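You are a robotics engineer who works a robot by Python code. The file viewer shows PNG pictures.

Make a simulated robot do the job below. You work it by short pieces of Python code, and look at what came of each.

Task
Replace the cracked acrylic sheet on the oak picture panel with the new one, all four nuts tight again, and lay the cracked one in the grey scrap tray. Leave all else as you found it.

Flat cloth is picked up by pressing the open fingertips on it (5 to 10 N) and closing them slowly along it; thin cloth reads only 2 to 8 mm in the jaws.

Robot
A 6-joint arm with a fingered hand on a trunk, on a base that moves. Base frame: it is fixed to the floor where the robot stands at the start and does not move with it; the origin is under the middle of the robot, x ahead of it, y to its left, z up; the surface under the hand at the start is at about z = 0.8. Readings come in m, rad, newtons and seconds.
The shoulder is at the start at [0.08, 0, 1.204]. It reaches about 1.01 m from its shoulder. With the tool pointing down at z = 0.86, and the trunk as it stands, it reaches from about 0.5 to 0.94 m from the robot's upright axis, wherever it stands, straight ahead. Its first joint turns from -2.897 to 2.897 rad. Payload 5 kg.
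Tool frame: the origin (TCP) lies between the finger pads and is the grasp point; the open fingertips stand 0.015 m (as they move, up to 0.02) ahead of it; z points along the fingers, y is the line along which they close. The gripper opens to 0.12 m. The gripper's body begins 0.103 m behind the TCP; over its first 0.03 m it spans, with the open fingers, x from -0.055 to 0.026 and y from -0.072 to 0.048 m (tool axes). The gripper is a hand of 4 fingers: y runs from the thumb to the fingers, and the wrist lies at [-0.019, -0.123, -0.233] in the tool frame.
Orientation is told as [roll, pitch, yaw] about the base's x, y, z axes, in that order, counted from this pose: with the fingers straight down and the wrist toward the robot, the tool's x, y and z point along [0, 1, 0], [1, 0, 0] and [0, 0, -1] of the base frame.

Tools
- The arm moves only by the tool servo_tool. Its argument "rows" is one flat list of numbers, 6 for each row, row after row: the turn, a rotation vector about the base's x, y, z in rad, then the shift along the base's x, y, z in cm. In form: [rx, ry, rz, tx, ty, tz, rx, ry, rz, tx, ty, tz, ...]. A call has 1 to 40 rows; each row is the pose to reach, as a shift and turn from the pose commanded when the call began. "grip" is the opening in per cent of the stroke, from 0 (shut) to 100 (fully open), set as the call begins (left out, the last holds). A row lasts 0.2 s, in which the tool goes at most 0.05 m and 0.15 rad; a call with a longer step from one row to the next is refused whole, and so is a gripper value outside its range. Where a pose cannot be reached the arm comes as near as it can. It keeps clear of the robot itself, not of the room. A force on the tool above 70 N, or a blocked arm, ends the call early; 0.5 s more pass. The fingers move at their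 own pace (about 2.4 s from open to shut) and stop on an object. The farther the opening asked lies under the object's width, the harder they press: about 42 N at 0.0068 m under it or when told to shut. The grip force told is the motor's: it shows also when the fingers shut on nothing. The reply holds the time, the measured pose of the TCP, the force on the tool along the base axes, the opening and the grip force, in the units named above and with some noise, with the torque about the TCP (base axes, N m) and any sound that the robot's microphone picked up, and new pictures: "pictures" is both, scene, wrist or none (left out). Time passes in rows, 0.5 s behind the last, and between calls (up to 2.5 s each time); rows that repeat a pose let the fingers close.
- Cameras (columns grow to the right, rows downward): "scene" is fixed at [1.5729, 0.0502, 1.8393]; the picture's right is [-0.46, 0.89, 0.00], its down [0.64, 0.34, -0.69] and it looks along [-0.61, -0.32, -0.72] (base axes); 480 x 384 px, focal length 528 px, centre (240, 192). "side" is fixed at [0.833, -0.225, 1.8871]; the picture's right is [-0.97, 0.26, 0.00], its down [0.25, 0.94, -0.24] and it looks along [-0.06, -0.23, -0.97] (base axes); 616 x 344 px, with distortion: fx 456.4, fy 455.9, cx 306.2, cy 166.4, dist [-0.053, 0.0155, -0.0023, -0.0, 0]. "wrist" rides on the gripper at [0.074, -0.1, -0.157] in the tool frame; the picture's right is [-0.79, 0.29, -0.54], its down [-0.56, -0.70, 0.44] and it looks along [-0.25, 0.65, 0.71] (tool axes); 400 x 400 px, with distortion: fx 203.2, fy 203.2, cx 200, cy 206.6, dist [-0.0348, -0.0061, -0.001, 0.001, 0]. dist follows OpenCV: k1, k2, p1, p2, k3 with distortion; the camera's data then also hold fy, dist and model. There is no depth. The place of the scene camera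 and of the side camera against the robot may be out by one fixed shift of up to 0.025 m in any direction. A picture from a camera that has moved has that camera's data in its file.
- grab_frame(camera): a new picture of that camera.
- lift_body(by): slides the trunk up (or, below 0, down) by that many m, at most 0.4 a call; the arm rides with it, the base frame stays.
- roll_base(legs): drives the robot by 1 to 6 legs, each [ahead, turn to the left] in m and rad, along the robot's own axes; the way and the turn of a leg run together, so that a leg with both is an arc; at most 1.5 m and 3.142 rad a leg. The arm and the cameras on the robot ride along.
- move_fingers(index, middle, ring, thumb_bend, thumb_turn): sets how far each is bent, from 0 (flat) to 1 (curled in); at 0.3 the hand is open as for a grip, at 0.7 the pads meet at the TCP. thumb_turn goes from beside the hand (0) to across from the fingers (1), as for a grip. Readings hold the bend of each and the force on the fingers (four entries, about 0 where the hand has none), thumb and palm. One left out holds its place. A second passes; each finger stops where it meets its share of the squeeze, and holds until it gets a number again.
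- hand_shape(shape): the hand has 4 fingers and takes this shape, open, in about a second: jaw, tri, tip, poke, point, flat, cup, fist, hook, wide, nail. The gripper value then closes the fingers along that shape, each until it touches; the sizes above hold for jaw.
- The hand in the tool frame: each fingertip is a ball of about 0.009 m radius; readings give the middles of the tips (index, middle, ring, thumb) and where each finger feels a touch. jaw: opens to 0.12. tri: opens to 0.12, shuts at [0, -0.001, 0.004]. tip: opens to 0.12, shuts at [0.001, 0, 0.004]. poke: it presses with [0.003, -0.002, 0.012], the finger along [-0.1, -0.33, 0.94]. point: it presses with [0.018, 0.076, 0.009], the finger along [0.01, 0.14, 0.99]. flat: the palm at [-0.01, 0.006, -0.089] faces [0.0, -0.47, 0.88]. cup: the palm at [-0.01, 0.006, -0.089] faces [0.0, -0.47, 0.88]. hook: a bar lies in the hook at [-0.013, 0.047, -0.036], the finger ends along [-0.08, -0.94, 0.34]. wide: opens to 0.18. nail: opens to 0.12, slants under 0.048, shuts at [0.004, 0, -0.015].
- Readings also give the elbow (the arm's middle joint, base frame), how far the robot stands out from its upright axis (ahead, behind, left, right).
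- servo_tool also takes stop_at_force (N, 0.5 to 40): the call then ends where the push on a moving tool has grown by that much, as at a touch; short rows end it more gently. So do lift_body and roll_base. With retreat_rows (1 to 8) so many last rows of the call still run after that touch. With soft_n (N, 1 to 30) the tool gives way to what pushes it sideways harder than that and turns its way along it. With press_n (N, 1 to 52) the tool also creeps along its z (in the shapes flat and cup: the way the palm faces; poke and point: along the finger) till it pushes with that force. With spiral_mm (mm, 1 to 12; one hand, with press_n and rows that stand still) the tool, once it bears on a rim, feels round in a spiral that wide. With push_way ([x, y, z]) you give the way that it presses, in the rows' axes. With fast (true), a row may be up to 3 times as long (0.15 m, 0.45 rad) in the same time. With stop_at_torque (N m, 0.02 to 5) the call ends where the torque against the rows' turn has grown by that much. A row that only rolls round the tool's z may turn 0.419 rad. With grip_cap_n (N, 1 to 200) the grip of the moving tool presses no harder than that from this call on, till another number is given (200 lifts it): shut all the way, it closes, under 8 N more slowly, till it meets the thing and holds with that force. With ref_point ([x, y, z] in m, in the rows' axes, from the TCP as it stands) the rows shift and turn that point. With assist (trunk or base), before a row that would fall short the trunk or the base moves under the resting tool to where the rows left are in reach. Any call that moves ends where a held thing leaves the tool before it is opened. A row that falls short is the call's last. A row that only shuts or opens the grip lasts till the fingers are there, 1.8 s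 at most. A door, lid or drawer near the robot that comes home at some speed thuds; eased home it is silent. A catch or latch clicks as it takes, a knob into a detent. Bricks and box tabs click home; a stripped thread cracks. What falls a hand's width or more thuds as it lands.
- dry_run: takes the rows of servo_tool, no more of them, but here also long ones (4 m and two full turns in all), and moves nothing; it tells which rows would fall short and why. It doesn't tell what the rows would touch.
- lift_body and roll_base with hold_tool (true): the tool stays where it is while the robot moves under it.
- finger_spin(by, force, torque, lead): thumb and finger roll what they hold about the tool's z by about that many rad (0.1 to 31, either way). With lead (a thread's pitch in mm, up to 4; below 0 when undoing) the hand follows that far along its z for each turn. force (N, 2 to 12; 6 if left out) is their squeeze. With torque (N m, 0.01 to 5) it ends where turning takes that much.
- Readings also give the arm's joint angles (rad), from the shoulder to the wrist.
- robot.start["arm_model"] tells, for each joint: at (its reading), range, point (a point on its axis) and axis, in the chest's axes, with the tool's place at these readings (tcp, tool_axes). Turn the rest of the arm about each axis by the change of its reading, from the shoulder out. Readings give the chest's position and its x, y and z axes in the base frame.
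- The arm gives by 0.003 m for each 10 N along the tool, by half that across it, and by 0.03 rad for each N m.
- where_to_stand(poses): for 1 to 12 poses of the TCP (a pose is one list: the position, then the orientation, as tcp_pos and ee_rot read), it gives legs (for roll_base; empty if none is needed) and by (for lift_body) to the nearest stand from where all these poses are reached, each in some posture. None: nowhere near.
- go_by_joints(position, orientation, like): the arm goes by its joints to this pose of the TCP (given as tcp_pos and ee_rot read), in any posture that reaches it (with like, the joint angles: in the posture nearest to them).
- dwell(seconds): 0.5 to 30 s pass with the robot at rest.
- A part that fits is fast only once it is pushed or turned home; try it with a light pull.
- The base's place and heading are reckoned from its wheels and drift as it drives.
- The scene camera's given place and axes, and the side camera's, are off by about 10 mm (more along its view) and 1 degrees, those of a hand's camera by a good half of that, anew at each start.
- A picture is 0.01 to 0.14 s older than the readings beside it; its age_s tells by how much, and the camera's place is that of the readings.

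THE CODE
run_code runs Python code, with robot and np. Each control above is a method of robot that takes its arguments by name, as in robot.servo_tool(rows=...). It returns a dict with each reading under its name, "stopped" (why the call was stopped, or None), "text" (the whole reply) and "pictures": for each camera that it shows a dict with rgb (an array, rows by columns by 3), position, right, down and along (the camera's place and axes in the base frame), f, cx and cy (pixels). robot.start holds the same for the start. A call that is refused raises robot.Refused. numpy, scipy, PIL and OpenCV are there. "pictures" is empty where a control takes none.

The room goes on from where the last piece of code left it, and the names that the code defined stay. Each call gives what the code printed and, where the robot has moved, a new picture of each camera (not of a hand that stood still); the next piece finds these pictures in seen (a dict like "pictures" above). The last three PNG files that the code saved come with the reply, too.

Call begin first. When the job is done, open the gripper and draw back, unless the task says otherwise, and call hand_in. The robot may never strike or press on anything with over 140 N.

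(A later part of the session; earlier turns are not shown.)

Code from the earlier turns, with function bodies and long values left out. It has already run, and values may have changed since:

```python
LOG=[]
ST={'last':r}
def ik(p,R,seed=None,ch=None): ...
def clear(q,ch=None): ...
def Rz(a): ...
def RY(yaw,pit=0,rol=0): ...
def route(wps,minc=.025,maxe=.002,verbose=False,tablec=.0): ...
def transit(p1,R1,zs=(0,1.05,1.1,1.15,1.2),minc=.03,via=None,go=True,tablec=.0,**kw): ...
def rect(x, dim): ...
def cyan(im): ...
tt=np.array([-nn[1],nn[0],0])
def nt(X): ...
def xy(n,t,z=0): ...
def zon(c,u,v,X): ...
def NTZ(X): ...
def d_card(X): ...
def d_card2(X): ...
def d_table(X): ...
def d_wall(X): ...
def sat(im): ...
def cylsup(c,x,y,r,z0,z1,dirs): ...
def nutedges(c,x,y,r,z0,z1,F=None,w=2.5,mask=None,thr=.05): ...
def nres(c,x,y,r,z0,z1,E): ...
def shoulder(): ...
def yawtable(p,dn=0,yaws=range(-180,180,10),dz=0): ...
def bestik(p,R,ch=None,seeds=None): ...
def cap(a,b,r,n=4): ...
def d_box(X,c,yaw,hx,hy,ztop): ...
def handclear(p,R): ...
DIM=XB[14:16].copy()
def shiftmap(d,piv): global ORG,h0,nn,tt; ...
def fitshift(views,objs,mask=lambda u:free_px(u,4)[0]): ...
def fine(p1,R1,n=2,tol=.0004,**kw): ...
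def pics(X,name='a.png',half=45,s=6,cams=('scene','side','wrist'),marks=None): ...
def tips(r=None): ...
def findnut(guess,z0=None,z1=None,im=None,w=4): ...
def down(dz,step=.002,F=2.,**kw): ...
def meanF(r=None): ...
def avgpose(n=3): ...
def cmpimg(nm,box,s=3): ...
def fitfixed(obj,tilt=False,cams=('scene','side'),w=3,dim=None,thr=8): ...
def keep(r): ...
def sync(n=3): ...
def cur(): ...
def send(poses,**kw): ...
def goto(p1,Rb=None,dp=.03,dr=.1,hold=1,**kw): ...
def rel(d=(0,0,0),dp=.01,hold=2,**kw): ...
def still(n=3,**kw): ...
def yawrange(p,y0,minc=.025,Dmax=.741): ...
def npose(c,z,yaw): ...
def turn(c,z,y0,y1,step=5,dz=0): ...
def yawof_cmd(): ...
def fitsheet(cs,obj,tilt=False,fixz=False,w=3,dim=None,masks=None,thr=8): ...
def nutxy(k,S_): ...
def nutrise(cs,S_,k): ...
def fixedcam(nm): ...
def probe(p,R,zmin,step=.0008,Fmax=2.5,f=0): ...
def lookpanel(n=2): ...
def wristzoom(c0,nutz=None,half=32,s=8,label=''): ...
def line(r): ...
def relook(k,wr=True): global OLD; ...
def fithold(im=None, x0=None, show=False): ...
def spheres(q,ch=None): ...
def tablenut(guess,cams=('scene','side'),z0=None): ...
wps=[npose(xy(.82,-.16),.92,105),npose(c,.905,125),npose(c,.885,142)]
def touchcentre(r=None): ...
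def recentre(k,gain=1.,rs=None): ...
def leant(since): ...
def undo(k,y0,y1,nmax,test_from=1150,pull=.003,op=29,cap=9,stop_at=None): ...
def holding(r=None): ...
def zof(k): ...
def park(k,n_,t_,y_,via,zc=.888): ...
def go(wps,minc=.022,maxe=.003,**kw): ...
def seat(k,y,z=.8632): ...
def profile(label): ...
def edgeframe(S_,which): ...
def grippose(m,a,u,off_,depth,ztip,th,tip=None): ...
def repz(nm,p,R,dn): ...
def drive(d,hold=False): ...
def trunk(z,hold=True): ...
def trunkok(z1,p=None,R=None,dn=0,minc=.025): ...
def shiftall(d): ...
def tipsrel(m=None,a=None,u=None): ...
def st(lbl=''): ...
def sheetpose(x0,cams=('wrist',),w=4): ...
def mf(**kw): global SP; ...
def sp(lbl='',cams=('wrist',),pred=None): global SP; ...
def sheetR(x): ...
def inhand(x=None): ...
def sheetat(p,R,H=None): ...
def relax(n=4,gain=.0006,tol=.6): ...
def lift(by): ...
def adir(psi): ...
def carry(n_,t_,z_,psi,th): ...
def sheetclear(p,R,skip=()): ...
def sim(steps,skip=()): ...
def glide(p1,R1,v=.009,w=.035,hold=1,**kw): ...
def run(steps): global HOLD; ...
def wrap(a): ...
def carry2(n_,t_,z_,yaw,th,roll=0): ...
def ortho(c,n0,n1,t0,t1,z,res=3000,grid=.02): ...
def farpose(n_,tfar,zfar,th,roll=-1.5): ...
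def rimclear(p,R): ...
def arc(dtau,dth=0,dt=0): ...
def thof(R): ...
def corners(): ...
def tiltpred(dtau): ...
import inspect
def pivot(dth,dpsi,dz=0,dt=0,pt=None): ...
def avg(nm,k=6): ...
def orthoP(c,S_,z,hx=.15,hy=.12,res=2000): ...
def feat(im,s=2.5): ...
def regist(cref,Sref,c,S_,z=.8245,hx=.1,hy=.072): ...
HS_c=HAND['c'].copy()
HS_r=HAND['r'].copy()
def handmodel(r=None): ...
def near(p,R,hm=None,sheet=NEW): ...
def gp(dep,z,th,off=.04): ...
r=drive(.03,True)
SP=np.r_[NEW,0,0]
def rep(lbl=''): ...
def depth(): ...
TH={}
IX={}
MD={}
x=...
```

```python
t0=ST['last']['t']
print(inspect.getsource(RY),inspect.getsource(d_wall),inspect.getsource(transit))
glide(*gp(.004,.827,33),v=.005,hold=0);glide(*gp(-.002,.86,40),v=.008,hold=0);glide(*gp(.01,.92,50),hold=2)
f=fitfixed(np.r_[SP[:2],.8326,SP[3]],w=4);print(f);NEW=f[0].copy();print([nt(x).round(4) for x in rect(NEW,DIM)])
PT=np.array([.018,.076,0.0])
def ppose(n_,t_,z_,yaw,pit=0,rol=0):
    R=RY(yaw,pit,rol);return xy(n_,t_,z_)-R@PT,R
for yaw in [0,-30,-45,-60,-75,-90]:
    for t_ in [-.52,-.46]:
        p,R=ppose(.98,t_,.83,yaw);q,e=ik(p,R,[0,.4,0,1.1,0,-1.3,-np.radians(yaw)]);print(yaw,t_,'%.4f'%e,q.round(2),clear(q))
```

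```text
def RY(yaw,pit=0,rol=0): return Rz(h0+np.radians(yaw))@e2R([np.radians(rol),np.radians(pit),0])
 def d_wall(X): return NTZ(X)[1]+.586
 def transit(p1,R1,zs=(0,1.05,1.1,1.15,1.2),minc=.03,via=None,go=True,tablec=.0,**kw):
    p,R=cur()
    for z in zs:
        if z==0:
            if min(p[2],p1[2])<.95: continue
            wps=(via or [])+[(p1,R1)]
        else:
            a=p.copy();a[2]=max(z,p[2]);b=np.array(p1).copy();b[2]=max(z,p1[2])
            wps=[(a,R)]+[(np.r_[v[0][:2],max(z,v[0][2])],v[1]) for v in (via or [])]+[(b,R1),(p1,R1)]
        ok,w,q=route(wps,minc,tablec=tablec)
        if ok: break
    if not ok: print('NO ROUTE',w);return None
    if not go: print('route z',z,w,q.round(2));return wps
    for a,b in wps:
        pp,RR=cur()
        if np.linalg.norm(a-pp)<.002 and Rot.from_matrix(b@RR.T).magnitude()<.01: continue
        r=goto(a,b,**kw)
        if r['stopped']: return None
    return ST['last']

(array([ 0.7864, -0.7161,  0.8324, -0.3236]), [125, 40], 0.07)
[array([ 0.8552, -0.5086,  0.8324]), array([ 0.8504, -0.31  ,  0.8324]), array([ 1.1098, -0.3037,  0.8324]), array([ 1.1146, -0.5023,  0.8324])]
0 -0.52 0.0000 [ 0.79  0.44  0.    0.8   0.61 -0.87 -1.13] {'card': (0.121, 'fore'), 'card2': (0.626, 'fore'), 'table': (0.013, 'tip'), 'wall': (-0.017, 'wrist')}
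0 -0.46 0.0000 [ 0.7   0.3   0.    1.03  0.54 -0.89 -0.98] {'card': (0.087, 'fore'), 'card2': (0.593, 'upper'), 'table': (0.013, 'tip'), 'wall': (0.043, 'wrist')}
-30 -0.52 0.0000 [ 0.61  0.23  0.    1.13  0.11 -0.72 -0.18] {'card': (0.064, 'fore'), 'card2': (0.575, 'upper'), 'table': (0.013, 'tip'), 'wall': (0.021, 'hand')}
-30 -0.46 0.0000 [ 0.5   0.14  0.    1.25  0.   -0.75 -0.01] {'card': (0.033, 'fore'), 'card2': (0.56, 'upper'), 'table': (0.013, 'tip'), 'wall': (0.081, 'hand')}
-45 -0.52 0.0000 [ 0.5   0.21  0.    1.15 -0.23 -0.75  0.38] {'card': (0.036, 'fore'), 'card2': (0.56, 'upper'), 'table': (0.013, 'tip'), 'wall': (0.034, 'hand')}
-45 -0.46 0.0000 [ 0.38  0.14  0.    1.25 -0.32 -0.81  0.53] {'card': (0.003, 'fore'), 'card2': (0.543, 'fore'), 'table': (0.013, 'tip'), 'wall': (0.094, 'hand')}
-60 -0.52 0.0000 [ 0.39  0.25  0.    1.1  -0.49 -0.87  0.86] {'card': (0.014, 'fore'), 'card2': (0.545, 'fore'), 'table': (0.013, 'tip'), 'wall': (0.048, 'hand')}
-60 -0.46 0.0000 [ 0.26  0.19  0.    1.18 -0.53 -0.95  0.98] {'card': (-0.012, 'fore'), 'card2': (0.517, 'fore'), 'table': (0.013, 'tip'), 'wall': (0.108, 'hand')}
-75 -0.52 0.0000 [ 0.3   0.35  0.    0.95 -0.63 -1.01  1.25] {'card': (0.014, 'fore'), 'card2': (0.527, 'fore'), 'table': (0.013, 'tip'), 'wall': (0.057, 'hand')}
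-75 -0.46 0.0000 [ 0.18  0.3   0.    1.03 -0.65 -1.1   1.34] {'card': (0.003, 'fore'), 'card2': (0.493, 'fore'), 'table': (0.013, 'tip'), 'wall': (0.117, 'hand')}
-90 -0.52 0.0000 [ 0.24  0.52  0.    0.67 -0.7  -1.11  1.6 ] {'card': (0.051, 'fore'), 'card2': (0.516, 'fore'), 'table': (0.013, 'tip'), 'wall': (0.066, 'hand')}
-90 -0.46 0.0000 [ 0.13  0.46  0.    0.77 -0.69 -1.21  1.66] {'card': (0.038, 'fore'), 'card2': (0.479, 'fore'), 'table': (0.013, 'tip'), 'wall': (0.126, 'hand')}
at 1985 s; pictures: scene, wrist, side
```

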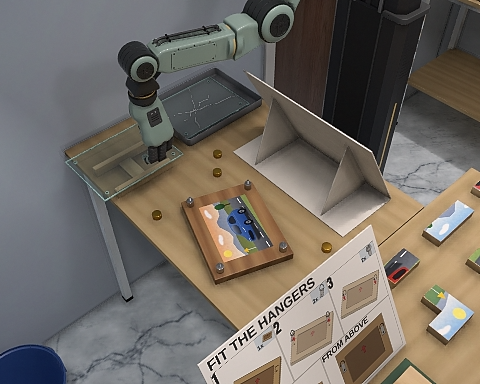

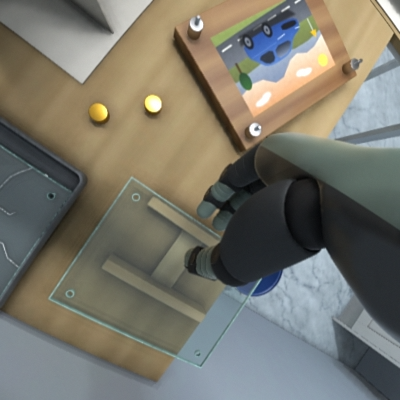

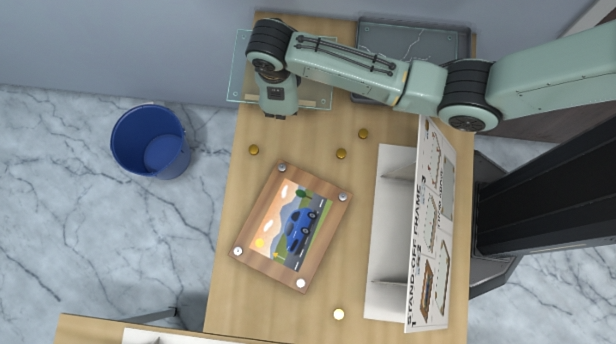

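```python
k=HS_c[:,2]<-.07
cp_=[*HS_c[k]];rp_=[*HS_r[k]]
for s in np.linspace(0,1,8): cp_.append(np.array([.018,.075,0])*(1-s)+np.array([.012,.05,-.085])*s);rp_.append(.01)
for x in [-.014,-.036]:
    for yz in [(.035,-.025),(.01,-.025),(.04,-.05)]: cp_.append([x,*yz]);rp_.append(.013)
for yz in [(-.01,-.025),(-.035,-.05)]: cp_.append([.005,*yz]);rp_.append(.016)
HPc,HPr=np.array(cp_),np.array(rp_)
HAND={'c':HPc,'r':HPr}
res=[]
for yaw in [0,-15,-30,-45]:
  for pit in [-15,0,15,25,35]:
    for rol in [-15,0,15]:
        m=9;ok=True
        for t_,z_ in [(-.521,.83),(-.46,.83),(-.521,.88)]:
            p,R=ppose(.982,t_,z_,yaw,pit,rol);q,e=ik(p,R,[.4,.3,0,1.1,0,-1.0,-np.radians(yaw)-.5]);c=clear(q);m=min(m,c['card'][0],c['wall'][0]);ok&=e<.001 and q[3]>.35
        if ok: res.append((m,yaw,pit,rol,q.round(2),nt(p+R@[-.019,-.123,-.233]).round(3)))
for r_ in sorted(res,key=lambda x:-x[0])[:10]: print(r_)
```

```text
(0.031, -45, 15, -15, array([ 0.42,  0.4 ,  0.  ,  1.16, -0.34, -1.27,  0.27]), array([ 0.906, -0.411,  1.158]))
(0.025, -30, 15, -15, array([ 0.48,  0.37,  0.  ,  1.22, -0.23, -1.19, -0.06]), array([ 0.88 , -0.434,  1.158]))
(0.022, -45, 0, 15, array([ 0.63,  0.17,  0.  ,  1.32,  0.18, -0.81,  0.14]), array([ 0.773, -0.448,  1.095]))
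(0.022, -45, 25, -15, array([ 0.45,  0.55,  0.  ,  0.98, -0.27, -1.38,  0.21]), array([ 0.942, -0.446,  1.177]))
(0.021, -30, -15, 0, array([ 0.63,  0.1 ,  0.  ,  1.28,  0.23, -0.48, -0.29]), array([ 0.745, -0.427,  1.054]))
(0.02, -30, 0, 0, array([ 0.61,  0.2 ,  0.  ,  1.32,  0.09, -0.88, -0.15]), array([ 0.791, -0.454,  1.113]))
(0.019, -30, 25, -15, array([ 0.48,  0.51,  0.  ,  1.03, -0.22, -1.33, -0.09]), array([ 0.924, -0.459,  1.177]))
(0.019, -45, 15, 0, array([ 0.53,  0.35,  0.  ,  1.24, -0.09, -1.21,  0.24]), array([ 0.863, -0.454,  1.157]))
(0.015, -15, -15, -15, array([ 0.64,  0.1 ,  0.  ,  1.27,  0.27, -0.46, -0.65]), array([ 0.744, -0.432,  1.055]))
(0.014, -15, 0, -15, array([ 0.59,  0.2 ,  0.  ,  1.33,  0.02, -0.84, -0.46]), array([ 0.796, -0.446,  1.115]))
at 1985 s; pictures: none, as the robot has not moved
```

```python
res=[]
for yaw in [-45,-60,-75,-90]:
  for pit in [0,10,20,30]:
    for rol in [-25,-12,0,12]:
        m=9;ok=True;cc={}
        for t_,z_ in [(-.521,.83),(-.46,.83),(-.521,.88)]:
            p,R=ppose(.982,t_,z_,yaw,pit,rol);q,e=ik(p,R,[.4,.3,0,1.1,0,-1.0,-np.radians(yaw)-.5]);c=clear(q);m=min(m,c['card'][0],c['wall'][0]);ok&=e<.001 and q[3]>.35
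            for k_ in ('card','wall'): cc[k_]=min(cc.get(k_,(9,'')),c[k_])
        if ok: res.append((m,yaw,pit,rol,q.round(2),nt(p+R@[-.019,-.123,-.233]).round(3),cc))
for r_ in sorted(res,key=lambda x:-x[0])[:12]: print(r_)
```

```text
(0.056, -60, 10, -25, array([ 0.28,  0.51,  0.  ,  0.93, -0.62, -1.34,  0.67]), array([ 0.96 , -0.353,  1.138]), {'card': (0.056, 'fore'), 'wall': (0.056, 'tip')})
(0.051, -75, 10, -12, array([ 0.31,  0.49,  0.  ,  0.98, -0.5 , -1.36,  0.96]), array([ 0.954, -0.368,  1.147]), {'card': (0.051, 'fore'), 'wall': (0.056, 'hand')})
(0.05, -90, 20, 0, array([ 0.39,  0.51,  0.  ,  1.01, -0.27, -1.4 ,  1.18]), array([ 0.945, -0.414,  1.167]), {'card': (0.054, 'fore'), 'wall': (0.05, 'hand')})
(0.045, -60, 20, -25, array([ 0.34,  0.62,  0.  ,  0.8 , -0.49, -1.4 ,  0.55]), array([ 0.984, -0.394,  1.161]), {'card': (0.089, 'fore'), 'wall': (0.045, 'hand')})
(0.043, -90, 10, 0, array([ 0.31,  0.47,  0.  ,  1.02, -0.45, -1.34,  1.3 ]), array([ 0.945, -0.365,  1.144]), {'card': (0.043, 'fore'), 'wall': (0.056, 'hand')})
(0.042, -75, 20, -12, array([ 0.38,  0.58,  0.  ,  0.9 , -0.35, -1.43,  0.84]), array([ 0.966, -0.415,  1.169]), {'card': (0.073, 'fore'), 'wall': (0.042, 'hand')})
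(0.04, -75, 20, 0, array([ 0.44,  0.45,  0.  ,  1.11, -0.23, -1.36,  0.87]), array([ 0.918, -0.427,  1.167]), {'card': (0.043, 'fore'), 'wall': (0.04, 'hand')})
(0.04, -90, 0, 0, array([ 0.24,  0.45,  0.  ,  0.95, -0.65, -1.28,  1.46]), array([ 0.945, -0.322,  1.113]), {'card': (0.04, 'fore'), 'wall': (0.056, 'hand')})
(0.038, -45, 20, -25, array([ 0.36,  0.51,  0.  ,  0.99, -0.46, -1.34,  0.25]), array([ 0.951, -0.398,  1.161]), {'card': (0.054, 'fore'), 'wall': (0.038, 'tip')})
(0.038, -75, 0, -12, array([ 0.25,  0.44,  0.  ,  0.98, -0.68, -1.28,  1.12]), array([ 0.942, -0.326,  1.116]), {'card': (0.038, 'fore'), 'wall': (0.056, 'hand')})
(0.037, -90, 30, 12, array([ 0.5 ,  0.44,  0.  ,  1.13, -0.03, -1.36,  1.16]), array([ 0.897, -0.459,  1.17 ]), {'card': (0.047, 'fore'), 'wall': (0.037, 'hand')})
(0.035, -60, 0, -25, array([ 0.23,  0.43,  0.  ,  0.97, -0.77, -1.26,  0.84]), array([ 0.939, -0.316,  1.107]), {'card': (0.035, 'fore'), 'wall': (0.056, 'hand')})
at 1985 s; pictures: none, as the robot has not moved
```

```python
t0=ST['last']['t']
HAND={'c':HS_c,'r':HS_r}
go([(xy(.99,-.34,.99),RY(80,0,15))],minc=.035)
HAND={'c':HPc,'r':HPr}
keep(robot.hand_shape(shape='point'));r=still(4);print(r['fingertips'])
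PT=np.array(r['fingertips'][0])
ATT=(-75,10,-12)
wps=[(xy(1.0,-.36,1.0),RY(30,10,0)),(xy(1.0,-.40,.99),RY(-25,12,-8)),ppose(.982,-.50,.95,*ATT),ppose(.982,-.522,.88,*ATT)]
go(wps,minc=.035,dr=.12)
print(meanF(),leant(t0),[nt(x).round(4) for x in tips()])
SP=np.r_[NEW,0,0];sp()
```

```text
route False {'card': (0.066, 'fore'), 'card2': (0.5, 'fore'), 'table': (0.111, 'tip'), 'wall': (0.073, 'wrist'), 'ik': (0.0156, '')}
Traceback (most recent call last):
  File "code123", line 3, in <module>
    go([(xy(.99,-.34,.99),RY(80,0,15))],minc=.035)
    ~~^^^^^^^^^^^^^^^^^^^^^^^^^^^^^^^^^^^^^^^^^^^^
  File "code63", line 4, in go
    if not ok: raise RuntimeError('route refused')
               ^^^^^^^^^^^^^^^^^^^^^^^^^^^^^^^^^^^
RuntimeError: route refused
at 1985 s; pictures: none, as the robot has not moved
```

```python
print(ST['last']['joint angles'],nt(cur()[0]),thof(cur()[1]))
PT=np.array([.018,.076,0.0]);ATT=(-75,10,-12)
HAND={'c':np.vstack([HS_c,HPc]),'r':np.r_[HS_r,HPr]}
for z in [.92,.935,.95]:
  for n_ in [.96,.98,1.0]:
    wps=[(xy(n_-.02,-.33,z),RY(75,-15,0)),(xy(n_,-.37,z),RY(30,0,0)),(xy(n_+.02,-.40,z),RY(-25,10,-8)),ppose(.982,-.50,.92,*ATT),ppose(.982,-.522,.88,*ATT)]
    print(z,n_,route(wps,minc=.035)[:2])
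```

```text
[0.127, 0.431, 0.0, 1.244, -0.047, -1.667, -1.751] [ 0.9476 -0.3198  0.945 ] 50.00000000000005
0.92 0.96 (False, {'card': (0.046, 'fore'), 'card2': (0.499, 'hand'), 'table': (0.067, 'hand'), 'wall': (0.032, 'wrist')})
0.92 0.98 (False, {'card': (0.05, 'fore'), 'card2': (0.499, 'hand'), 'table': (0.067, 'hand'), 'wall': (0.032, 'wrist')})
0.92 1.0 (False, {'card': (0.056, 'fore'), 'card2': (0.499, 'hand'), 'table': (0.067, 'hand'), 'wall': (0.037, 'wrist'), 'ik': (0.0026, '')})
0.935 0.96 (False, {'card': (0.049, 'fore'), 'card2': (0.499, 'hand'), 'table': (0.067, 'hand'), 'wall': (0.032, 'wrist')})
0.935 0.98 (False, {'card': (0.053, 'fore'), 'card2': (0.499, 'hand'), 'table': (0.067, 'hand'), 'wall': (0.032, 'wrist')})
0.935 1.0 (False, {'card': (0.058, 'fore'), 'card2': (0.499, 'hand'), 'table': (0.067, 'hand'), 'wall': (0.035, 'wrist'), 'ik': (0.004, '')})
0.95 0.96 (False, {'card': (0.052, 'fore'), 'card2': (0.499, 'hand'), 'table': (0.067, 'hand'), 'wall': (0.032, 'wrist')})
0.95 0.98 (False, {'card': (0.055, 'fore'), 'card2': (0.499, 'hand'), 'table': (0.067, 'hand'), 'wall': (0.032, 'wrist')})
0.95 1.0 (False, {'card': (0.059, 'fore'), 'card2': (0.499, 'hand'), 'table': (0.067, 'hand'), 'wall': (0.032, 'wrist')})
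at 1985 s; pictures: none, as the robot has not moved
```

```python
z=.94;n_=.98
wps=[(xy(n_-.02,-.33,z),RY(75,-15,0)),(xy(n_,-.37,z),RY(30,0,0)),(xy(n_+.02,-.40,z),RY(-25,10,-8)),ppose(.982,-.50,.92,*ATT),ppose(.982,-.522,.88,*ATT)]
route(wps,verbose=True)
for p,R in wps: print(nt(p).round(3),nt(p+R@[-.019,-.123,-.233]).round(3),nt(p+R@[.078,-.107,-.165]).round(3))
```

```text
ikerr 0.0000 jump 0.18 [ 0.55  0.7   0.    0.56  0.85 -1.61 -2.  ] {'card': (0.06, 'fore'), 'card2': (0.499, 'hand'), 'table': (0.089, 'hand'), 'wall': (0.032, 'wrist')}
ikerr 0.0000 jump 0.14 [ 0.5   0.39  0.    1.22  0.57 -1.3  -1.12] {'card': (0.072, 'fore'), 'card2': (0.53, 'hand'), 'table': (0.122, 'tip'), 'wall': (0.035, 'wrist')}
ikerr 0.0000 jump 0.12 [ 0.3   0.4   0.    1.26 -0.17 -1.2   0.07] {'card': (0.054, 'fore'), 'card2': (0.532, 'fore'), 'table': (0.112, 'hand'), 'wall': (0.102, 'wrist')}
ikerr 0.0000 jump 0.11 [ 0.28  0.45  0.    1.16 -0.5  -1.5   0.92] {'card': (0.054, 'fore'), 'card2': (0.526, 'fore'), 'table': (0.107, 'hand'), 'wall': (0.071, 'hand')}
ikerr 0.0000 jump 0.10 [ 0.32  0.5   0.    0.98 -0.5  -1.36  0.96] {'card': (0.062, 'fore'), 'card2': (0.532, 'fore'), 'table': (0.067, 'hand'), 'wall': (0.049, 'hand')}
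[ 0.96 -0.33  0.94] [ 0.932 -0.508  1.133] [ 0.847 -0.451  1.072]
[ 0.98 -0.37  0.94] [ 0.883 -0.448  1.173] [ 0.848 -0.356  1.105]
[ 1.   -0.4   0.94] [ 0.933 -0.354  1.191] [ 0.971 -0.276  1.109]
[ 0.946 -0.433  0.937] [ 0.954 -0.347  1.187] [ 1.032 -0.327  1.098]
[ 0.946 -0.455  0.897] [ 0.954 -0.369  1.147] [ 1.032 -0.349  1.058]
at 1985 s; pictures: none, as the robot has not moved
```

```python
t0=ST['last']['t']
go([(xy(.96,-.34,.94),RY(65,18,0)),(xy(.98,-.37,.94),RY(25,8,0))],minc=.04,dr=.12)
keep(robot.hand_shape(shape='point'));r=still(6);print(r['fingertips'])
HAND={'c':HPc,'r':HPr};PT=np.array(r['fingertips'][0])
go([(xy(1.0,-.40,.94),RY(-25,10,-8)),ppose(.982,-.50,.92,*ATT),ppose(.982,-.522,.875,*ATT)],minc=.04,dr=.12)
print(meanF(),leant(t0),[nt(x).round(4) for x in tips()])
SP=np.r_[NEW,0,0];sp();print([nt(x).round(4) for x in rect(SP,DIM)])
```

```text
route True {'card': (0.061, 'fore'), 'card2': (0.497, 'fore'), 'table': (0.087, 'hand'), 'wall': (0.115, 'wrist')}
[[0.0174, 0.0747, -0.0007], [-0.0137, -0.0092, -0.0669], [-0.0335, -0.0117, -0.0742], [0.0222, 0.0369, -0.0317]]
route True {'card': (0.054, 'fore'), 'card2': (0.526, 'fore'), 'table': (0.061, 'hand'), 'wall': (0.054, 'hand')}
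[ 0.42  0.07 -0.27] False [array([ 0.9825, -0.5191,  0.8723]), array([ 0.9484, -0.4554,  0.957 ]), array([ 0.931 , -0.4595,  0.9686]), array([ 0.985 , -0.4852,  0.9078])]
 sheet (array([ 0.7859, -0.7136,  0.8333, -0.3184,  0.0033, -0.0107]), [91], 0.06) [0.8316 0.8322 0.835  0.8343]
[array([ 0.8544, -0.5072,  0.8316]), array([ 0.8486, -0.3086,  0.8322]), array([ 1.108 , -0.3009,  0.835 ]), array([ 1.1138, -0.4995,  0.8343])]
at 1996 s; pictures: scene, wrist, side
```

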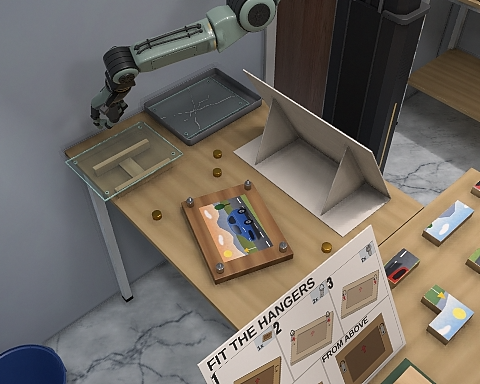

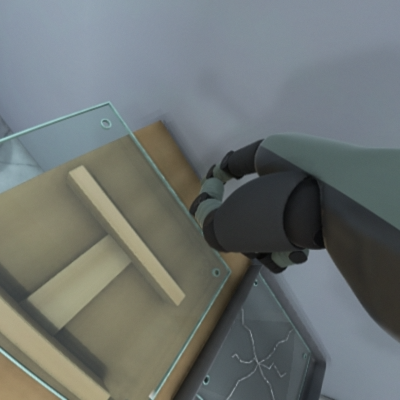

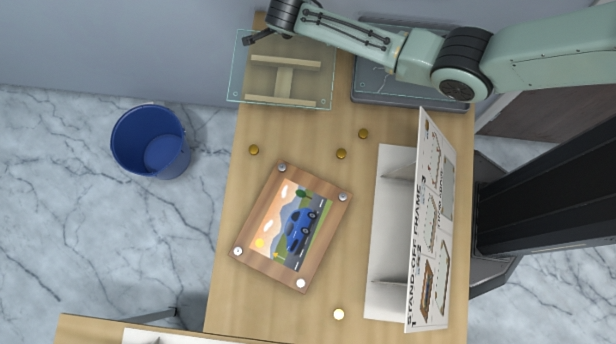

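```python
t0=ST['last']['t']
for z in [.85,.838,.8305]:
    glide(*ppose(.982,-.5225,z,*ATT),v=.005,hold=2);r=ST['last'];print(z,meanF().round(1),r['finger forces'],nt(tips()[0]).round(4))
    assert max(r['finger forces'])<1 and np.linalg.norm(meanF())<2
for t_ in [-.512,-.503,-.494]:
    glide(*ppose(.982,t_,.8305,*ATT),v=.003,hold=2);r=ST['last'];print(t_,meanF().round(1),r['finger forces'],nt(tips()[0]).round(4),r.get('touch'))
    x=NEW.copy();x[:3]+=tt*(nt(tips()[0])[1]+.009-nt(rect(NEW,DIM)[[0,3]].mean(0))[1]);f=fitfixed(x,w=4);NEW=f[0];print(f[1:],[nt(x).round(4)[:2] for x in rect(NEW,DIM)])
    if np.linalg.norm(meanF())>4: break
```

```text
0.85 [-0.1 -0.2 -0.4] [0.1, 0.1, 0.0, 0.0, 0.0, 0.0] [ 0.9816 -0.5221  0.8499]
0.838 [ 0.2  0.1 -0. ] [0.0, 0.0, 0.1, 0.0, 0.0, 0.0] [ 0.9814 -0.5215  0.8395]
0.8305 [ 0.   0.  -0.3] [0.0, 0.1, 0.0, 0.1, 0.1, 0.1] [ 0.9814 -0.5218  0.831 ]
-0.512 [-0.5 -0.3  0.3] [0.7, 0.0, 0.1, 0.1, 0.1, 0.0] [ 0.981  -0.5124  0.8289] [[0.0196, 0.0681, -0.0016], None, None, None]
([124, 59], 0.09) [array([ 0.8554, -0.5088]), array([ 0.8503, -0.3102]), array([ 1.1098, -0.3035]), array([ 1.1149, -0.5021])]
-0.503 [-0.4 -0.9  0.1] [0.4, 0.0, 0.1, 0.0, 0.1, 0.0] [ 0.9821 -0.5033  0.8295] [[0.0194, 0.0672, 0.0003], None, None, None]
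([124, 71], 0.07) [array([ 0.8537, -0.4943]), array([ 0.8545, -0.2957]), array([ 1.114 , -0.2968]), array([ 1.1132, -0.4955])]
-0.494 [-0.4 -1.1  0. ] [0.9, 0.0, 0.0, 0.0, 0.0, 0.0] [ 0.9823 -0.4949  0.829 ] [[0.0198, 0.0687, -0.0015], None, None, None]
([113, 79], 0.08) [array([ 0.8544, -0.4872]), array([ 0.8542, -0.2886]), array([ 1.1137, -0.2882]), array([ 1.1139, -0.4869])]
at 2004 s; pictures: scene, wrist, side
```

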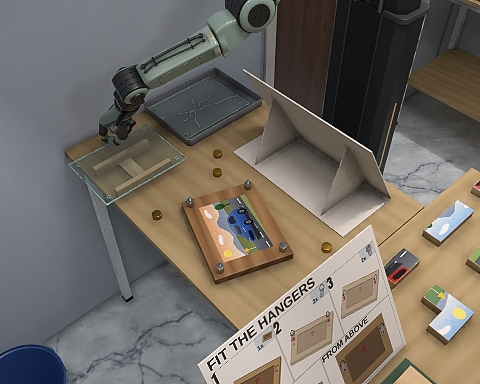

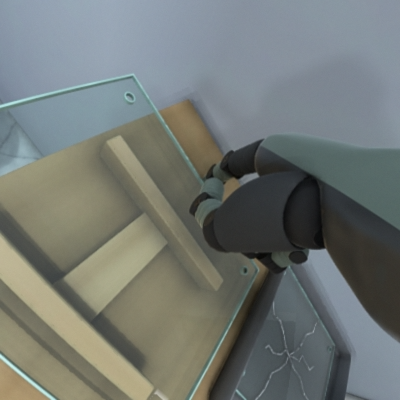

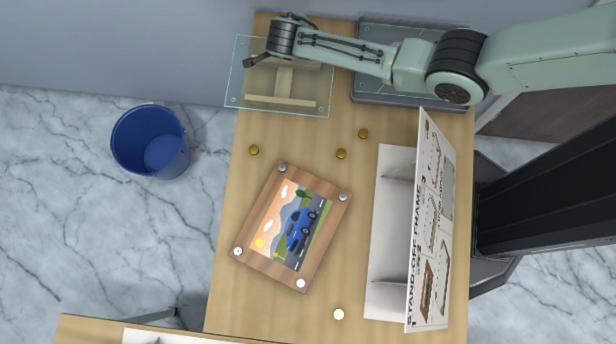

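```python
t0=ST['last']['t']
glide(*ppose(.983,-.4805,.831,*ATT),v=.003,hold=2);r=ST['last'];print(meanF().round(1),r['finger forces'],nt(tips()[0]).round(4))
glide(*ppose(.983,-.492,.834,*ATT),v=.005,hold=0)
go([ppose(.983,-.494,.88,*ATT),ppose(.982,-.49,.92,*ATT),(xy(1.0,-.40,.94),RY(-25,10,-8)),(xy(.98,-.37,.94),RY(25,8,0))],minc=.04,dr=.12)
keep(robot.hand_shape(shape='jaw'));r=still(6)
keep(robot.move_fingers(index=.455,middle=.485,ring=.465,thumb_bend=.68,thumb_turn=1));r=still(4);print(r['bend'],r['fingertips'])
HAND={'c':HS_c,'r':HS_r}
x=NEW.copy();x[:3]+=tt*.013;f=fitfixed(x,w=4);NEW=f[0];print(f,[nt(x).round(4)[:2] for x in rect(NEW,DIM)])
NEW[2]=.8326;mN,aN,uN=edgeframe(NEW,'new')
go([(xy(.96,-.34,.94),RY(65,18,0)),gp(-.01,.90,42),gp(-.018,.87,38)],minc=.04,dr=.12)
SP=np.r_[NEW,0,0];sp();rep();print(leant(t0))
```

```text
[ 0.2 -0.6  0.1] [0.2, 0.1, 0.0, 0.0, 0.0, 0.0] [ 0.9833 -0.4805  0.8295]
route True {'card': (0.053, 'fore'), 'card2': (0.523, 'fore'), 'table': (0.043, 'hand'), 'wall': (0.082, 'hand')}
[0.45, 0.47, 0.46, 0.69, 1.0] [[0.0082, 0.0459, 0.0051], [-0.0143, 0.0429, 0.0044], [-0.0354, 0.0458, -0.0005], [-0.0004, -0.0133, 0.0045]]
(array([ 0.7991, -0.6863,  0.832 , -0.3533]), [123, 89], 0.07) [array([ 0.854 , -0.4725]), array([ 0.8551, -0.2738]), array([ 1.1146, -0.2752]), array([ 1.1135, -0.4739])]
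route True {'card': (0.053, 'fore'), 'card2': (0.404, 'wrist'), 'table': (0.048, 'tip'), 'wall': (0.116, 'wrist')}
 sheet (array([ 0.8007, -0.6846,  0.8324, -0.3545, -0.0019,  0.0021]), [104], 0.05) [0.8328 0.8325 0.8319 0.8323]
 F [-0.4 -0.2  0.3] ff [0.0, 0.0, 0.0, 0.0, 0.1] bend [0.45, 0.48, 0.46, 0.69] tips [[0.0411, -0.0275, 0.8596], [0.0186, -0.0262, 0.8624], [-0.0025, -0.0318, 0.8631], [0.0325, 0.0087, 0.9065]] None
False
at 2023 s; pictures: scene, wrist, side
```

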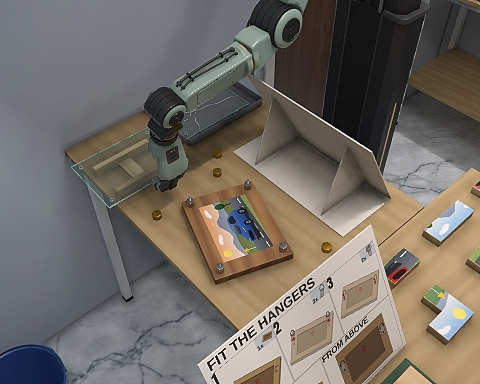

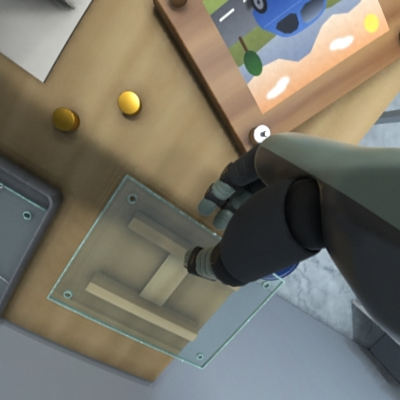

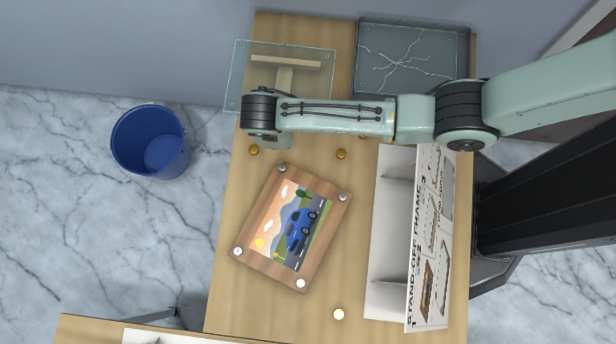

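```python
t0=ST['last']['t']
keep(robot.move_fingers(index=.46,middle=.492,ring=.47));r=still(2);print(r['bend'],r['fingertips'])
NEW=np.array([.8002,-.6852,.8326,-.354]);mN,aN,uN=edgeframe(NEW,'new');S_ref=SP.copy()
for a in [(-.010,.84,38),(-.008,.8255,36),(0.002,.8245,32)]:
    print(near(*gp(*a)));glide(*gp(*a),v=.006,hold=1);rep(a)
    assert max(ST['last']['finger forces'])<1.5
for dep in [.012,.02,.026,.030]:
    glide(*gp(dep,.8242,31),v=.004,hold=1);rep(dep);sp('   ')
    if max(ST['last']['finger forces'])>.5 or np.linalg.norm(meanF())>2: break
print(depth())
```

```text
[0.46, 0.49, 0.47, 0.69, 1.0] [[0.0074, 0.0454, 0.0049], [-0.0147, 0.0411, 0.005], [-0.0362, 0.0441, -0.0001], [-0.0004, -0.0133, 0.0045]]
{'table': 0.0173, 'panel': 0.0227, 'studs': 0.0317, 'nuts': 0.035, 'rest': 0.0428, 'sheet': 0.0095}
(-0.01, 0.84, 38) F [ 0.8 -0.3  0.4] ff [0.0, 0.1, 0.0, 0.0, 0.1] bend [0.46, 0.49, 0.47, 0.69] tips [[0.0409, -0.019, 0.8293], [0.0188, -0.0163, 0.8326], [-0.0027, -0.0221, 0.8334], [0.0331, 0.017, 0.8757]] None
{'table': 0.0017, 'panel': 0.0189, 'studs': 0.0233, 'nuts': 0.0259, 'rest': 0.0303, 'sheet': 0.0099}
(-0.008, 0.8255, 36) F [-0.6 -0.5 -1.4] ff [0.1, 0.0, 0.1, 0.0, 0.1] bend [0.46, 0.49, 0.47, 0.69] tips [[0.0397, -0.0156, 0.8163], [0.0177, -0.0129, 0.8198], [-0.0039, -0.0187, 0.8204], [0.0321, 0.0187, 0.864]] None
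{'table': -0.0013, 'panel': 0.023, 'studs': 0.0237, 'nuts': 0.0288, 'rest': 0.028, 'sheet': 0.0034}
(0.002, 0.8245, 32) F [0.8 0.3 0. ] ff [0.1, 0.1, 0.0, 0.0, 0.0] bend [0.46, 0.49, 0.47, 0.69] tips [[0.0393, -0.0062, 0.8153], [0.0172, -0.0036, 0.8189], [-0.0043, -0.0094, 0.8191], [0.0318, 0.0246, 0.8653]] None
0.012 F [-0.1  0.4  0.2] ff [0.0, 0.0, 0.0, 0.0, 0.0] bend [0.46, 0.49, 0.47, 0.69] tips [[0.0385, 0.006, 0.8126], [0.0164, 0.0085, 0.8162], [-0.0051, 0.0027, 0.8164], [0.0309, 0.0363, 0.8629]] None
    sheet (array([ 0.8002, -0.6845,  0.8336, -0.3548, -0.0004,  0.0042]), [106], 0.03) [0.8342 0.8341 0.833  0.8331]
0.02 F [-0.4  0.3 -0.3] ff [0.0, 0.1, 0.0, 0.0, 0.0] bend [0.46, 0.49, 0.47, 0.69] tips [[0.0397, 0.0123, 0.8116], [0.0176, 0.0147, 0.8151], [-0.004, 0.0089, 0.8151], [0.0319, 0.0422, 0.8621]] None
    sheet (array([ 0.8006, -0.6859,  0.8322, -0.3545, -0.0018,  0.0046]), [103], 0.04) [0.833  0.8326 0.8315 0.8318]
0.026 F [ 0.1  0.5 -0.8] ff [0.8, 0.0, 0.0, 0.1, 0.0] bend [0.46, 0.49, 0.47, 0.69] tips [[0.0399, 0.0202, 0.8133], [0.0178, 0.0226, 0.8168], [-0.0038, 0.0168, 0.8168], [0.0321, 0.0501, 0.8638]] [[0.0098, 0.0431, -0.0191], None, None, None]
    sheet (array([ 0.8009, -0.6859,  0.8325, -0.3544, -0.0025,  0.002 ]), [117], 0.03) [0.833  0.8325 0.832  0.8325]
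[[ 0.0407  0.0197 -0.0191]
 [ 0.0186  0.0222 -0.0155]
 [-0.0029  0.0164 -0.0155]
 [ 0.033   0.0498  0.0314]]
at 2030 s; pictures: scene, wrist, side
```

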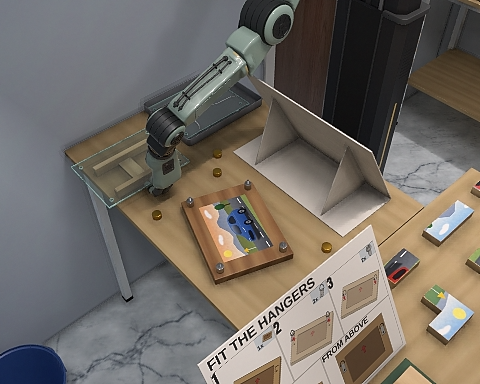

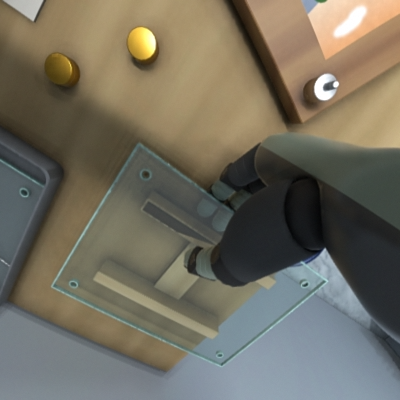

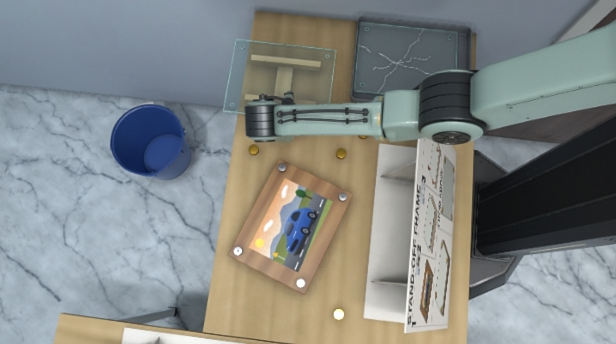

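```python
t0=ST['last']['t']
keep(robot.move_fingers(thumb_bend=.82));rep('thumb')
glide(*gp(.0262,.837,24),v=.003,w=.025,hold=0)
keep(robot.move_fingers(index=.50,thumb_bend=.86));rep('thumb86')
keep(robot.move_fingers(index=.575));rep('index')
keep(robot.dwell(seconds=.8));rep('dwell');x=SP.copy();x[4]=.07;x[2]=.837;sp(pred=x);print(depth())
```

```text
thumb F [-0.1  0.4 -0.5] ff [0.4, 0.0, 0.0, 0.0, 0.0] bend [0.46, 0.49, 0.47, 0.82] tips [[0.0396, 0.0202, 0.8134], [0.0175, 0.0226, 0.817], [-0.004, 0.0168, 0.817], [0.0373, 0.0231, 0.8455]] [[0.0099, 0.043, -0.0191], None, None, None]
thumb86 F [ 0.1  0.3 -0.2] ff [1.9, 0.1, 0.0, 0.0, 0.9] bend [0.5, 0.49, 0.47, 0.85] tips [[0.0405, 0.0233, 0.8321], [0.0178, 0.0222, 0.8302], [-0.0038, 0.0162, 0.8287], [0.0396, 0.0113, 0.8538]] [[0.0078, 0.0302, 0.0019], None, None, [0.0085, 0.0319, -0.0121]]
index F [-0.1 -0.  -0.1] ff [9.1, 0.0, 0.1, 0.1, 7.5] bend [0.52, 0.49, 0.47, 0.84] tips [[0.0397, 0.0255, 0.8346], [0.0178, 0.0223, 0.8301], [-0.0038, 0.0163, 0.8286], [0.0392, 0.0121, 0.8543]] [[0.0071, 0.0284, 0.0042], None, None, [0.0064, 0.0288, -0.0101]]
dwell F [ 0.  -0.2 -0.3] ff [8.9, 0.0, 0.1, 0.1, 7.4] bend [0.52, 0.49, 0.47, 0.84] tips [[0.0396, 0.0254, 0.8346], [0.0177, 0.0223, 0.8301], [-0.0039, 0.0163, 0.8286], [0.0391, 0.012, 0.8543]] [[0.007, 0.0278, 0.0034], None, None, [0.0073, 0.0297, -0.0107]]
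 sheet (array([ 0.8006, -0.6911,  0.8377, -0.3593,  0.0979,  0.0083]), [107], 0.03) [0.8291 0.8485 0.8464 0.8269]
[[ 0.0424  0.0209 -0.0112]
 [ 0.0205  0.0181 -0.0159]
 [-0.0011  0.0122 -0.0178]
 [ 0.0421  0.0057  0.0071]]
at 2036 s; pictures: scene, wrist, side
```

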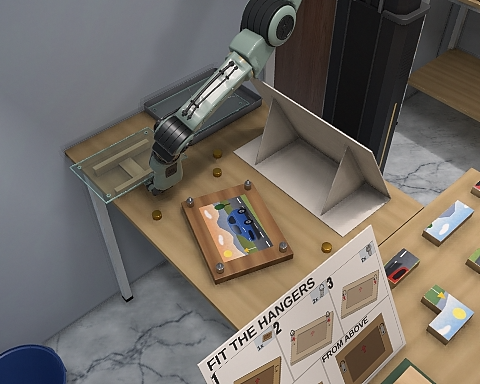

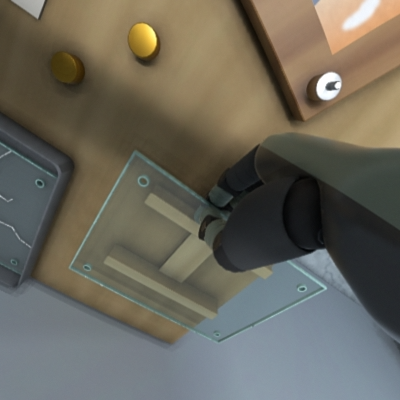

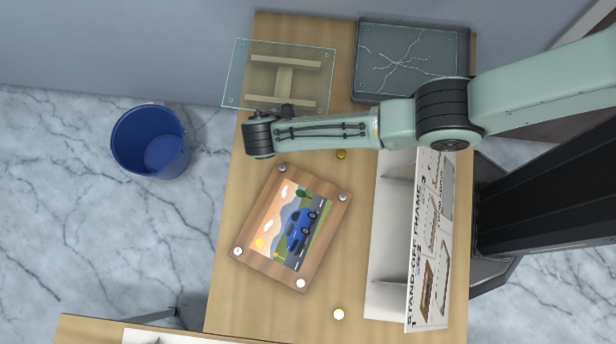

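```python
t0=ST['last']['t']
print(ST['last']['fingertips'])
def yawabout(i,deg,extra=np.zeros(3)):
    p,R=cur();pt=np.array(ST['last']['fingertips'][i]);X=p+R@pt;R2=Rz(np.radians(deg))@R;return X-R2@pt+extra,R2
def sd(lbl):
    global SP
    SP=sheetpose(SP,w=6)[0];r=ST['last'];print(lbl,r['t'],r['finger forces'][:5],r['bend'][:4],'tilt',SP[4:].round(3),'yaw %.3f'%SP[3],depth().tolist())
p,R=cur();glide(p-aN*.009,R,v=.003,hold=1);x=SP.copy();x[:3]-=aN*.009;SP=x;sd('pulled')
print(near(*yawabout(0,-8),sheet=None),route([yawabout(0,-8)])[:2])
assert min(near(*yawabout(0,-8),sheet=None)[k] for k in ['panel','studs','nuts','table'])>.005
keep(robot.move_fingers(thumb_bend=.78));sd('open')
glide(*yawabout(0,-8),w=.035,hold=0);sd('yaw-')
keep(robot.move_fingers(ring=.52,index=.475));sd('ring')
glide(*yawabout(2,10),w=.035,hold=0);sd('yaw+')
keep(robot.move_fingers(index=.51,thumb_bend=.86));sd('close')
keep(robot.move_fingers(index=.575));keep(robot.dwell(seconds=.6));sd('firm')
```

```text
[[0.0073, 0.0348, 0.006], [-0.0146, 0.0403, 0.0049], [-0.0362, 0.0441, -0.0001], [0.0068, 0.0222, -0.0142]]
pulled 2037.2 [9.0, 0.0, 0.0, 0.0, 7.4] [0.52, 0.49, 0.47, 0.84] tilt [0.088 0.006] yaw -0.379 [[0.0423, 0.0206, -0.0111], [0.0204, 0.0174, -0.0158], [-0.0011, 0.011, -0.0177], [0.0421, 0.0055, 0.0074]]
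{'table': 0.0084, 'panel': 0.0396, 'studs': 0.0323, 'nuts': 0.0367, 'rest': 0.0104} (True, {'card': (0.083, 'fore'), 'card2': (0.372, 'wrist'), 'table': (0.014, 'hand'), 'wall': (0.281, 'hand')})
open 2038.3 [1.1, 0.0, 0.1, 0.0, 0.0] [0.51, 0.49, 0.47, 0.79] tilt [0.089 0.006] yaw -0.379 [[0.0416, 0.0197, -0.0123], [0.0206, 0.0173, -0.016], [-0.0009, 0.0109, -0.0179], [0.0392, 0.0177, 0.0159]]
yaw- 2039.5 [1.0, 0.1, 0.0, 0.1, 0.1] [0.51, 0.49, 0.47, 0.8] tilt [0.099 0.005] yaw -0.382 [[0.0429, 0.0193, -0.0133], [0.0218, 0.0198, -0.0169], [-0.0004, 0.0164, -0.0186], [0.0413, 0.0166, 0.0144]]
ring 2040.9 [0.0, 0.0, 1.1, 0.1, 0.0] [0.47, 0.49, 0.5, 0.8] tilt [0.072 0.008] yaw -0.386 [[0.043, 0.0175, -0.0156], [0.0217, 0.0193, -0.0134], [-0.0004, 0.0172, -0.0117], [0.0408, 0.0168, 0.0187]]
yaw+ 2042.5 [0.3, 0.1, 0.4, 0.0, 0.0] [0.47, 0.49, 0.49, 0.8] tilt [0.074 0.005] yaw -0.387 [[0.0431, 0.0231, -0.0176], [0.0217, 0.0216, -0.0149], [-0.0007, 0.0164, -0.0138], [0.0398, 0.0229, 0.0177]]
close 2043.6 [2.9, 0.0, 4.5, 0.0, 6.1] [0.5, 0.49, 0.52, 0.85] tilt [ 0.078 -0.012] yaw -0.395 [[0.0415, 0.0239, -0.0139], [0.02, 0.0212, -0.0162], [-0.0014, 0.0172, -0.0121], [0.0421, 0.0091, 0.0074]]
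firm 2045.2 [9.0, 0.0, 1.3, 0.1, 9.4] [0.53, 0.49, 0.52, 0.82] tilt [0.101 0.009] yaw -0.396 [[0.043, 0.0243, -0.0128], [0.0218, 0.0183, -0.0188], [0.0016, 0.014, -0.0132], [0.044, 0.0124, 0.0061]]
at 2045 s; pictures: scene, wrist, side
```

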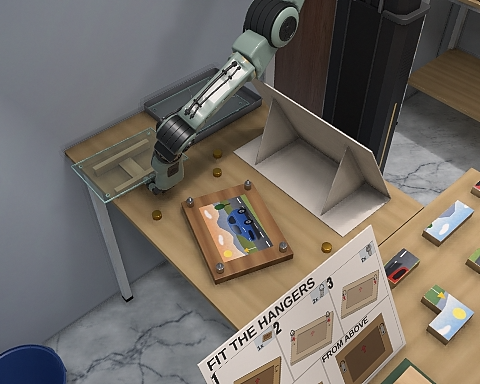

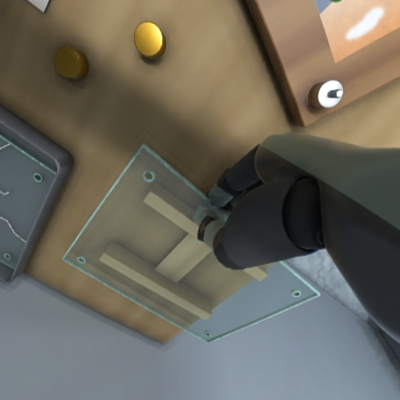

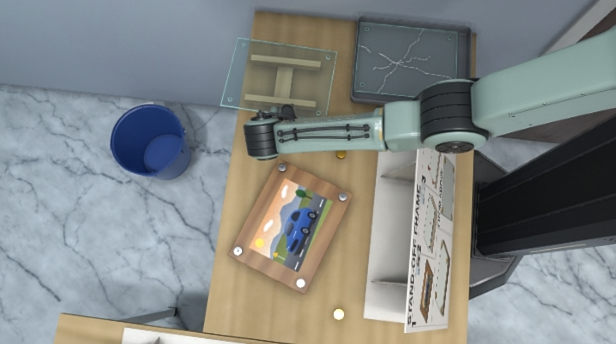

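```python
print(ST['last']['fingertips'])
keep(robot.move_fingers(thumb_bend=.87));keep(robot.dwell(seconds=.6));sd('thumb');print(ST['last']['fingertips'])
keep(robot.move_fingers(middle=.53,ring=.50));keep(robot.dwell(seconds=.6));sd('middle');print(ST['last']['fingertips'],meanF())
```

```text
[[0.0077, 0.0336, 0.0067], [-0.0139, 0.0406, 0.0045], [-0.0344, 0.0361, 0.0001], [0.0078, 0.0194, -0.0106]]
thumb 2046.6 [7.2, 0.0, 0.1, 0.0, 5.8] [0.53, 0.49, 0.52, 0.82] tilt [0.104 0.008] yaw -0.397 [[0.0424, 0.0254, -0.0132], [0.0212, 0.0195, -0.0192], [0.0008, 0.0155, -0.0149], [0.0438, 0.008, 0.0057]]
[[0.0077, 0.0336, 0.0067], [-0.0139, 0.0406, 0.0045], [-0.0346, 0.0372, 0.0008], [0.0078, 0.0211, -0.0158]]
middle 2048.2 [6.6, 0.6, 0.1, 0.1, 5.5] [0.53, 0.53, 0.5, 0.81] tilt [0.107 0.008] yaw -0.397 [[0.0419, 0.0252, -0.013], [0.0208, 0.0206, -0.0146], [0.0001, 0.0135, -0.0181], [0.0443, 0.0052, 0.0058]]
[[0.0072, 0.0329, 0.0062], [-0.0142, 0.0353, 0.0039], [-0.0354, 0.0403, -0.0003], [0.0081, 0.0213, -0.0187]] [-0.13 -0.24 -0.32]
at 2048 s; pictures: scene, wrist, side
```

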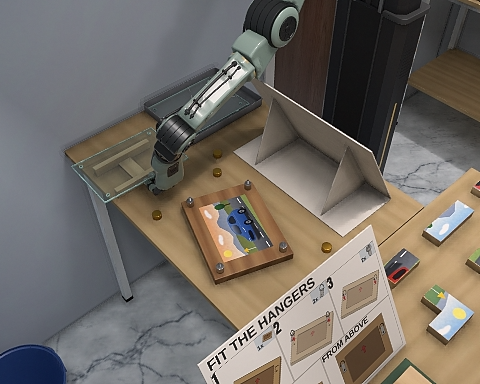

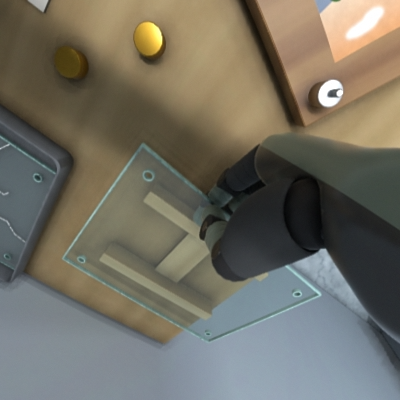

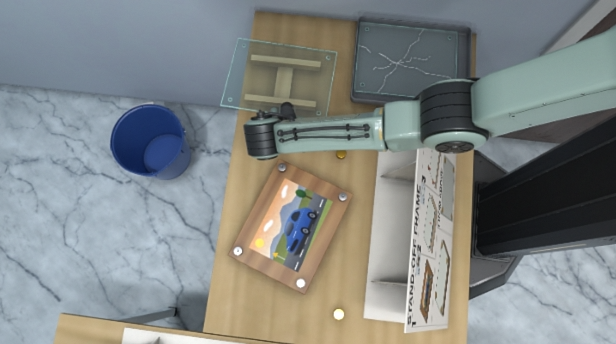

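```python
keep(robot.move_fingers(thumb_bend=.81));sd('open');print(ST['last']['fingertips'])
keep(robot.move_fingers(index=.495,middle=.49,ring=.47));sd('lower');print(ST['last']['fingertips'])
keep(robot.move_fingers(thumb_bend=.85));sd('thumb');print(ST['last']['fingertips'])
keep(robot.move_fingers(index=.575));keep(robot.dwell(seconds=1));sd('firm');print(ST['last']['fingertips'])
keep(robot.dwell(seconds=1.5));sd('wait');print(ST['last']['fingertips'])
```

```text
open 2049.4 [0.8, 0.1, 0.0, 0.1, 0.1] [0.59, 0.53, 0.5, 0.85] tilt [-0.195 -0.031] yaw -0.325 [[0.0521, 0.1198, -0.0517], [0.0304, 0.115, -0.0595], [0.0089, 0.1075, -0.0608], [0.0486, 0.1215, -0.0276]]
[[0.0078, 0.0254, 0.0051], [-0.0142, 0.0339, 0.0054], [-0.0358, 0.0387, -0.0002], [0.0051, 0.0047, -0.0075]]
lower 2050.7 [0.0, 0.9, 0.0, 0.0, 0.0] [0.49, 0.5, 0.47, 0.82] tilt [-0.258 -2.93 ] yaw -0.263 [[0.2288, 0.0353, 0.1543], [0.2503, 0.0326, 0.1483], [0.2716, 0.0248, 0.1467], [0.2255, 0.0343, 0.1245]]
[[0.0083, 0.0413, 0.0046], [-0.0142, 0.0398, 0.0038], [-0.0361, 0.0444, 0.0002], [0.0055, 0.0145, -0.0086]]
thumb 2051.7 [0.9, 0.1, 0.1, 0.1, 0.1] [0.5, 0.49, 0.47, 0.85] tilt [-0.258 -2.93 ] yaw -0.263 [[0.23, 0.0363, 0.1528], [0.251, 0.0324, 0.1495], [0.2716, 0.0246, 0.1466], [0.2237, 0.0268, 0.1296]]
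[[0.007, 0.0395, 0.0054], [-0.0146, 0.041, 0.0046], [-0.0361, 0.0444, 0.0002], [0.0074, 0.0219, -0.0135]]
firm 2053.7 [7.7, 0.1, 0.0, 0.0, 5.9] [0.52, 0.49, 0.47, 0.85] tilt [-0.258 -2.93 ] yaw -0.263 [[0.2288, 0.039, 0.149], [0.251, 0.0329, 0.15], [0.2717, 0.0247, 0.1468], [0.224, 0.0266, 0.1305]]
[[0.0078, 0.0347, 0.0059], [-0.0143, 0.0411, 0.005], [-0.0361, 0.0444, 0.0002], [0.0074, 0.0228, -0.0134]]
wait 2055.2 [7.6, 0.0, 0.0, 0.0, 5.9] [0.52, 0.49, 0.47, 0.85] tilt [-0.258 -2.93 ] yaw -0.263 [[0.2288, 0.039, 0.149], [0.251, 0.0329, 0.15], [0.2717, 0.0246, 0.1467], [0.224, 0.0266, 0.1306]]
[[0.0078, 0.0347, 0.0059], [-0.0143, 0.0411, 0.005], [-0.0361, 0.0444, 0.0002], [0.0074, 0.0228, -0.0134]]
at 2055 s; pictures: scene, wrist, side
```

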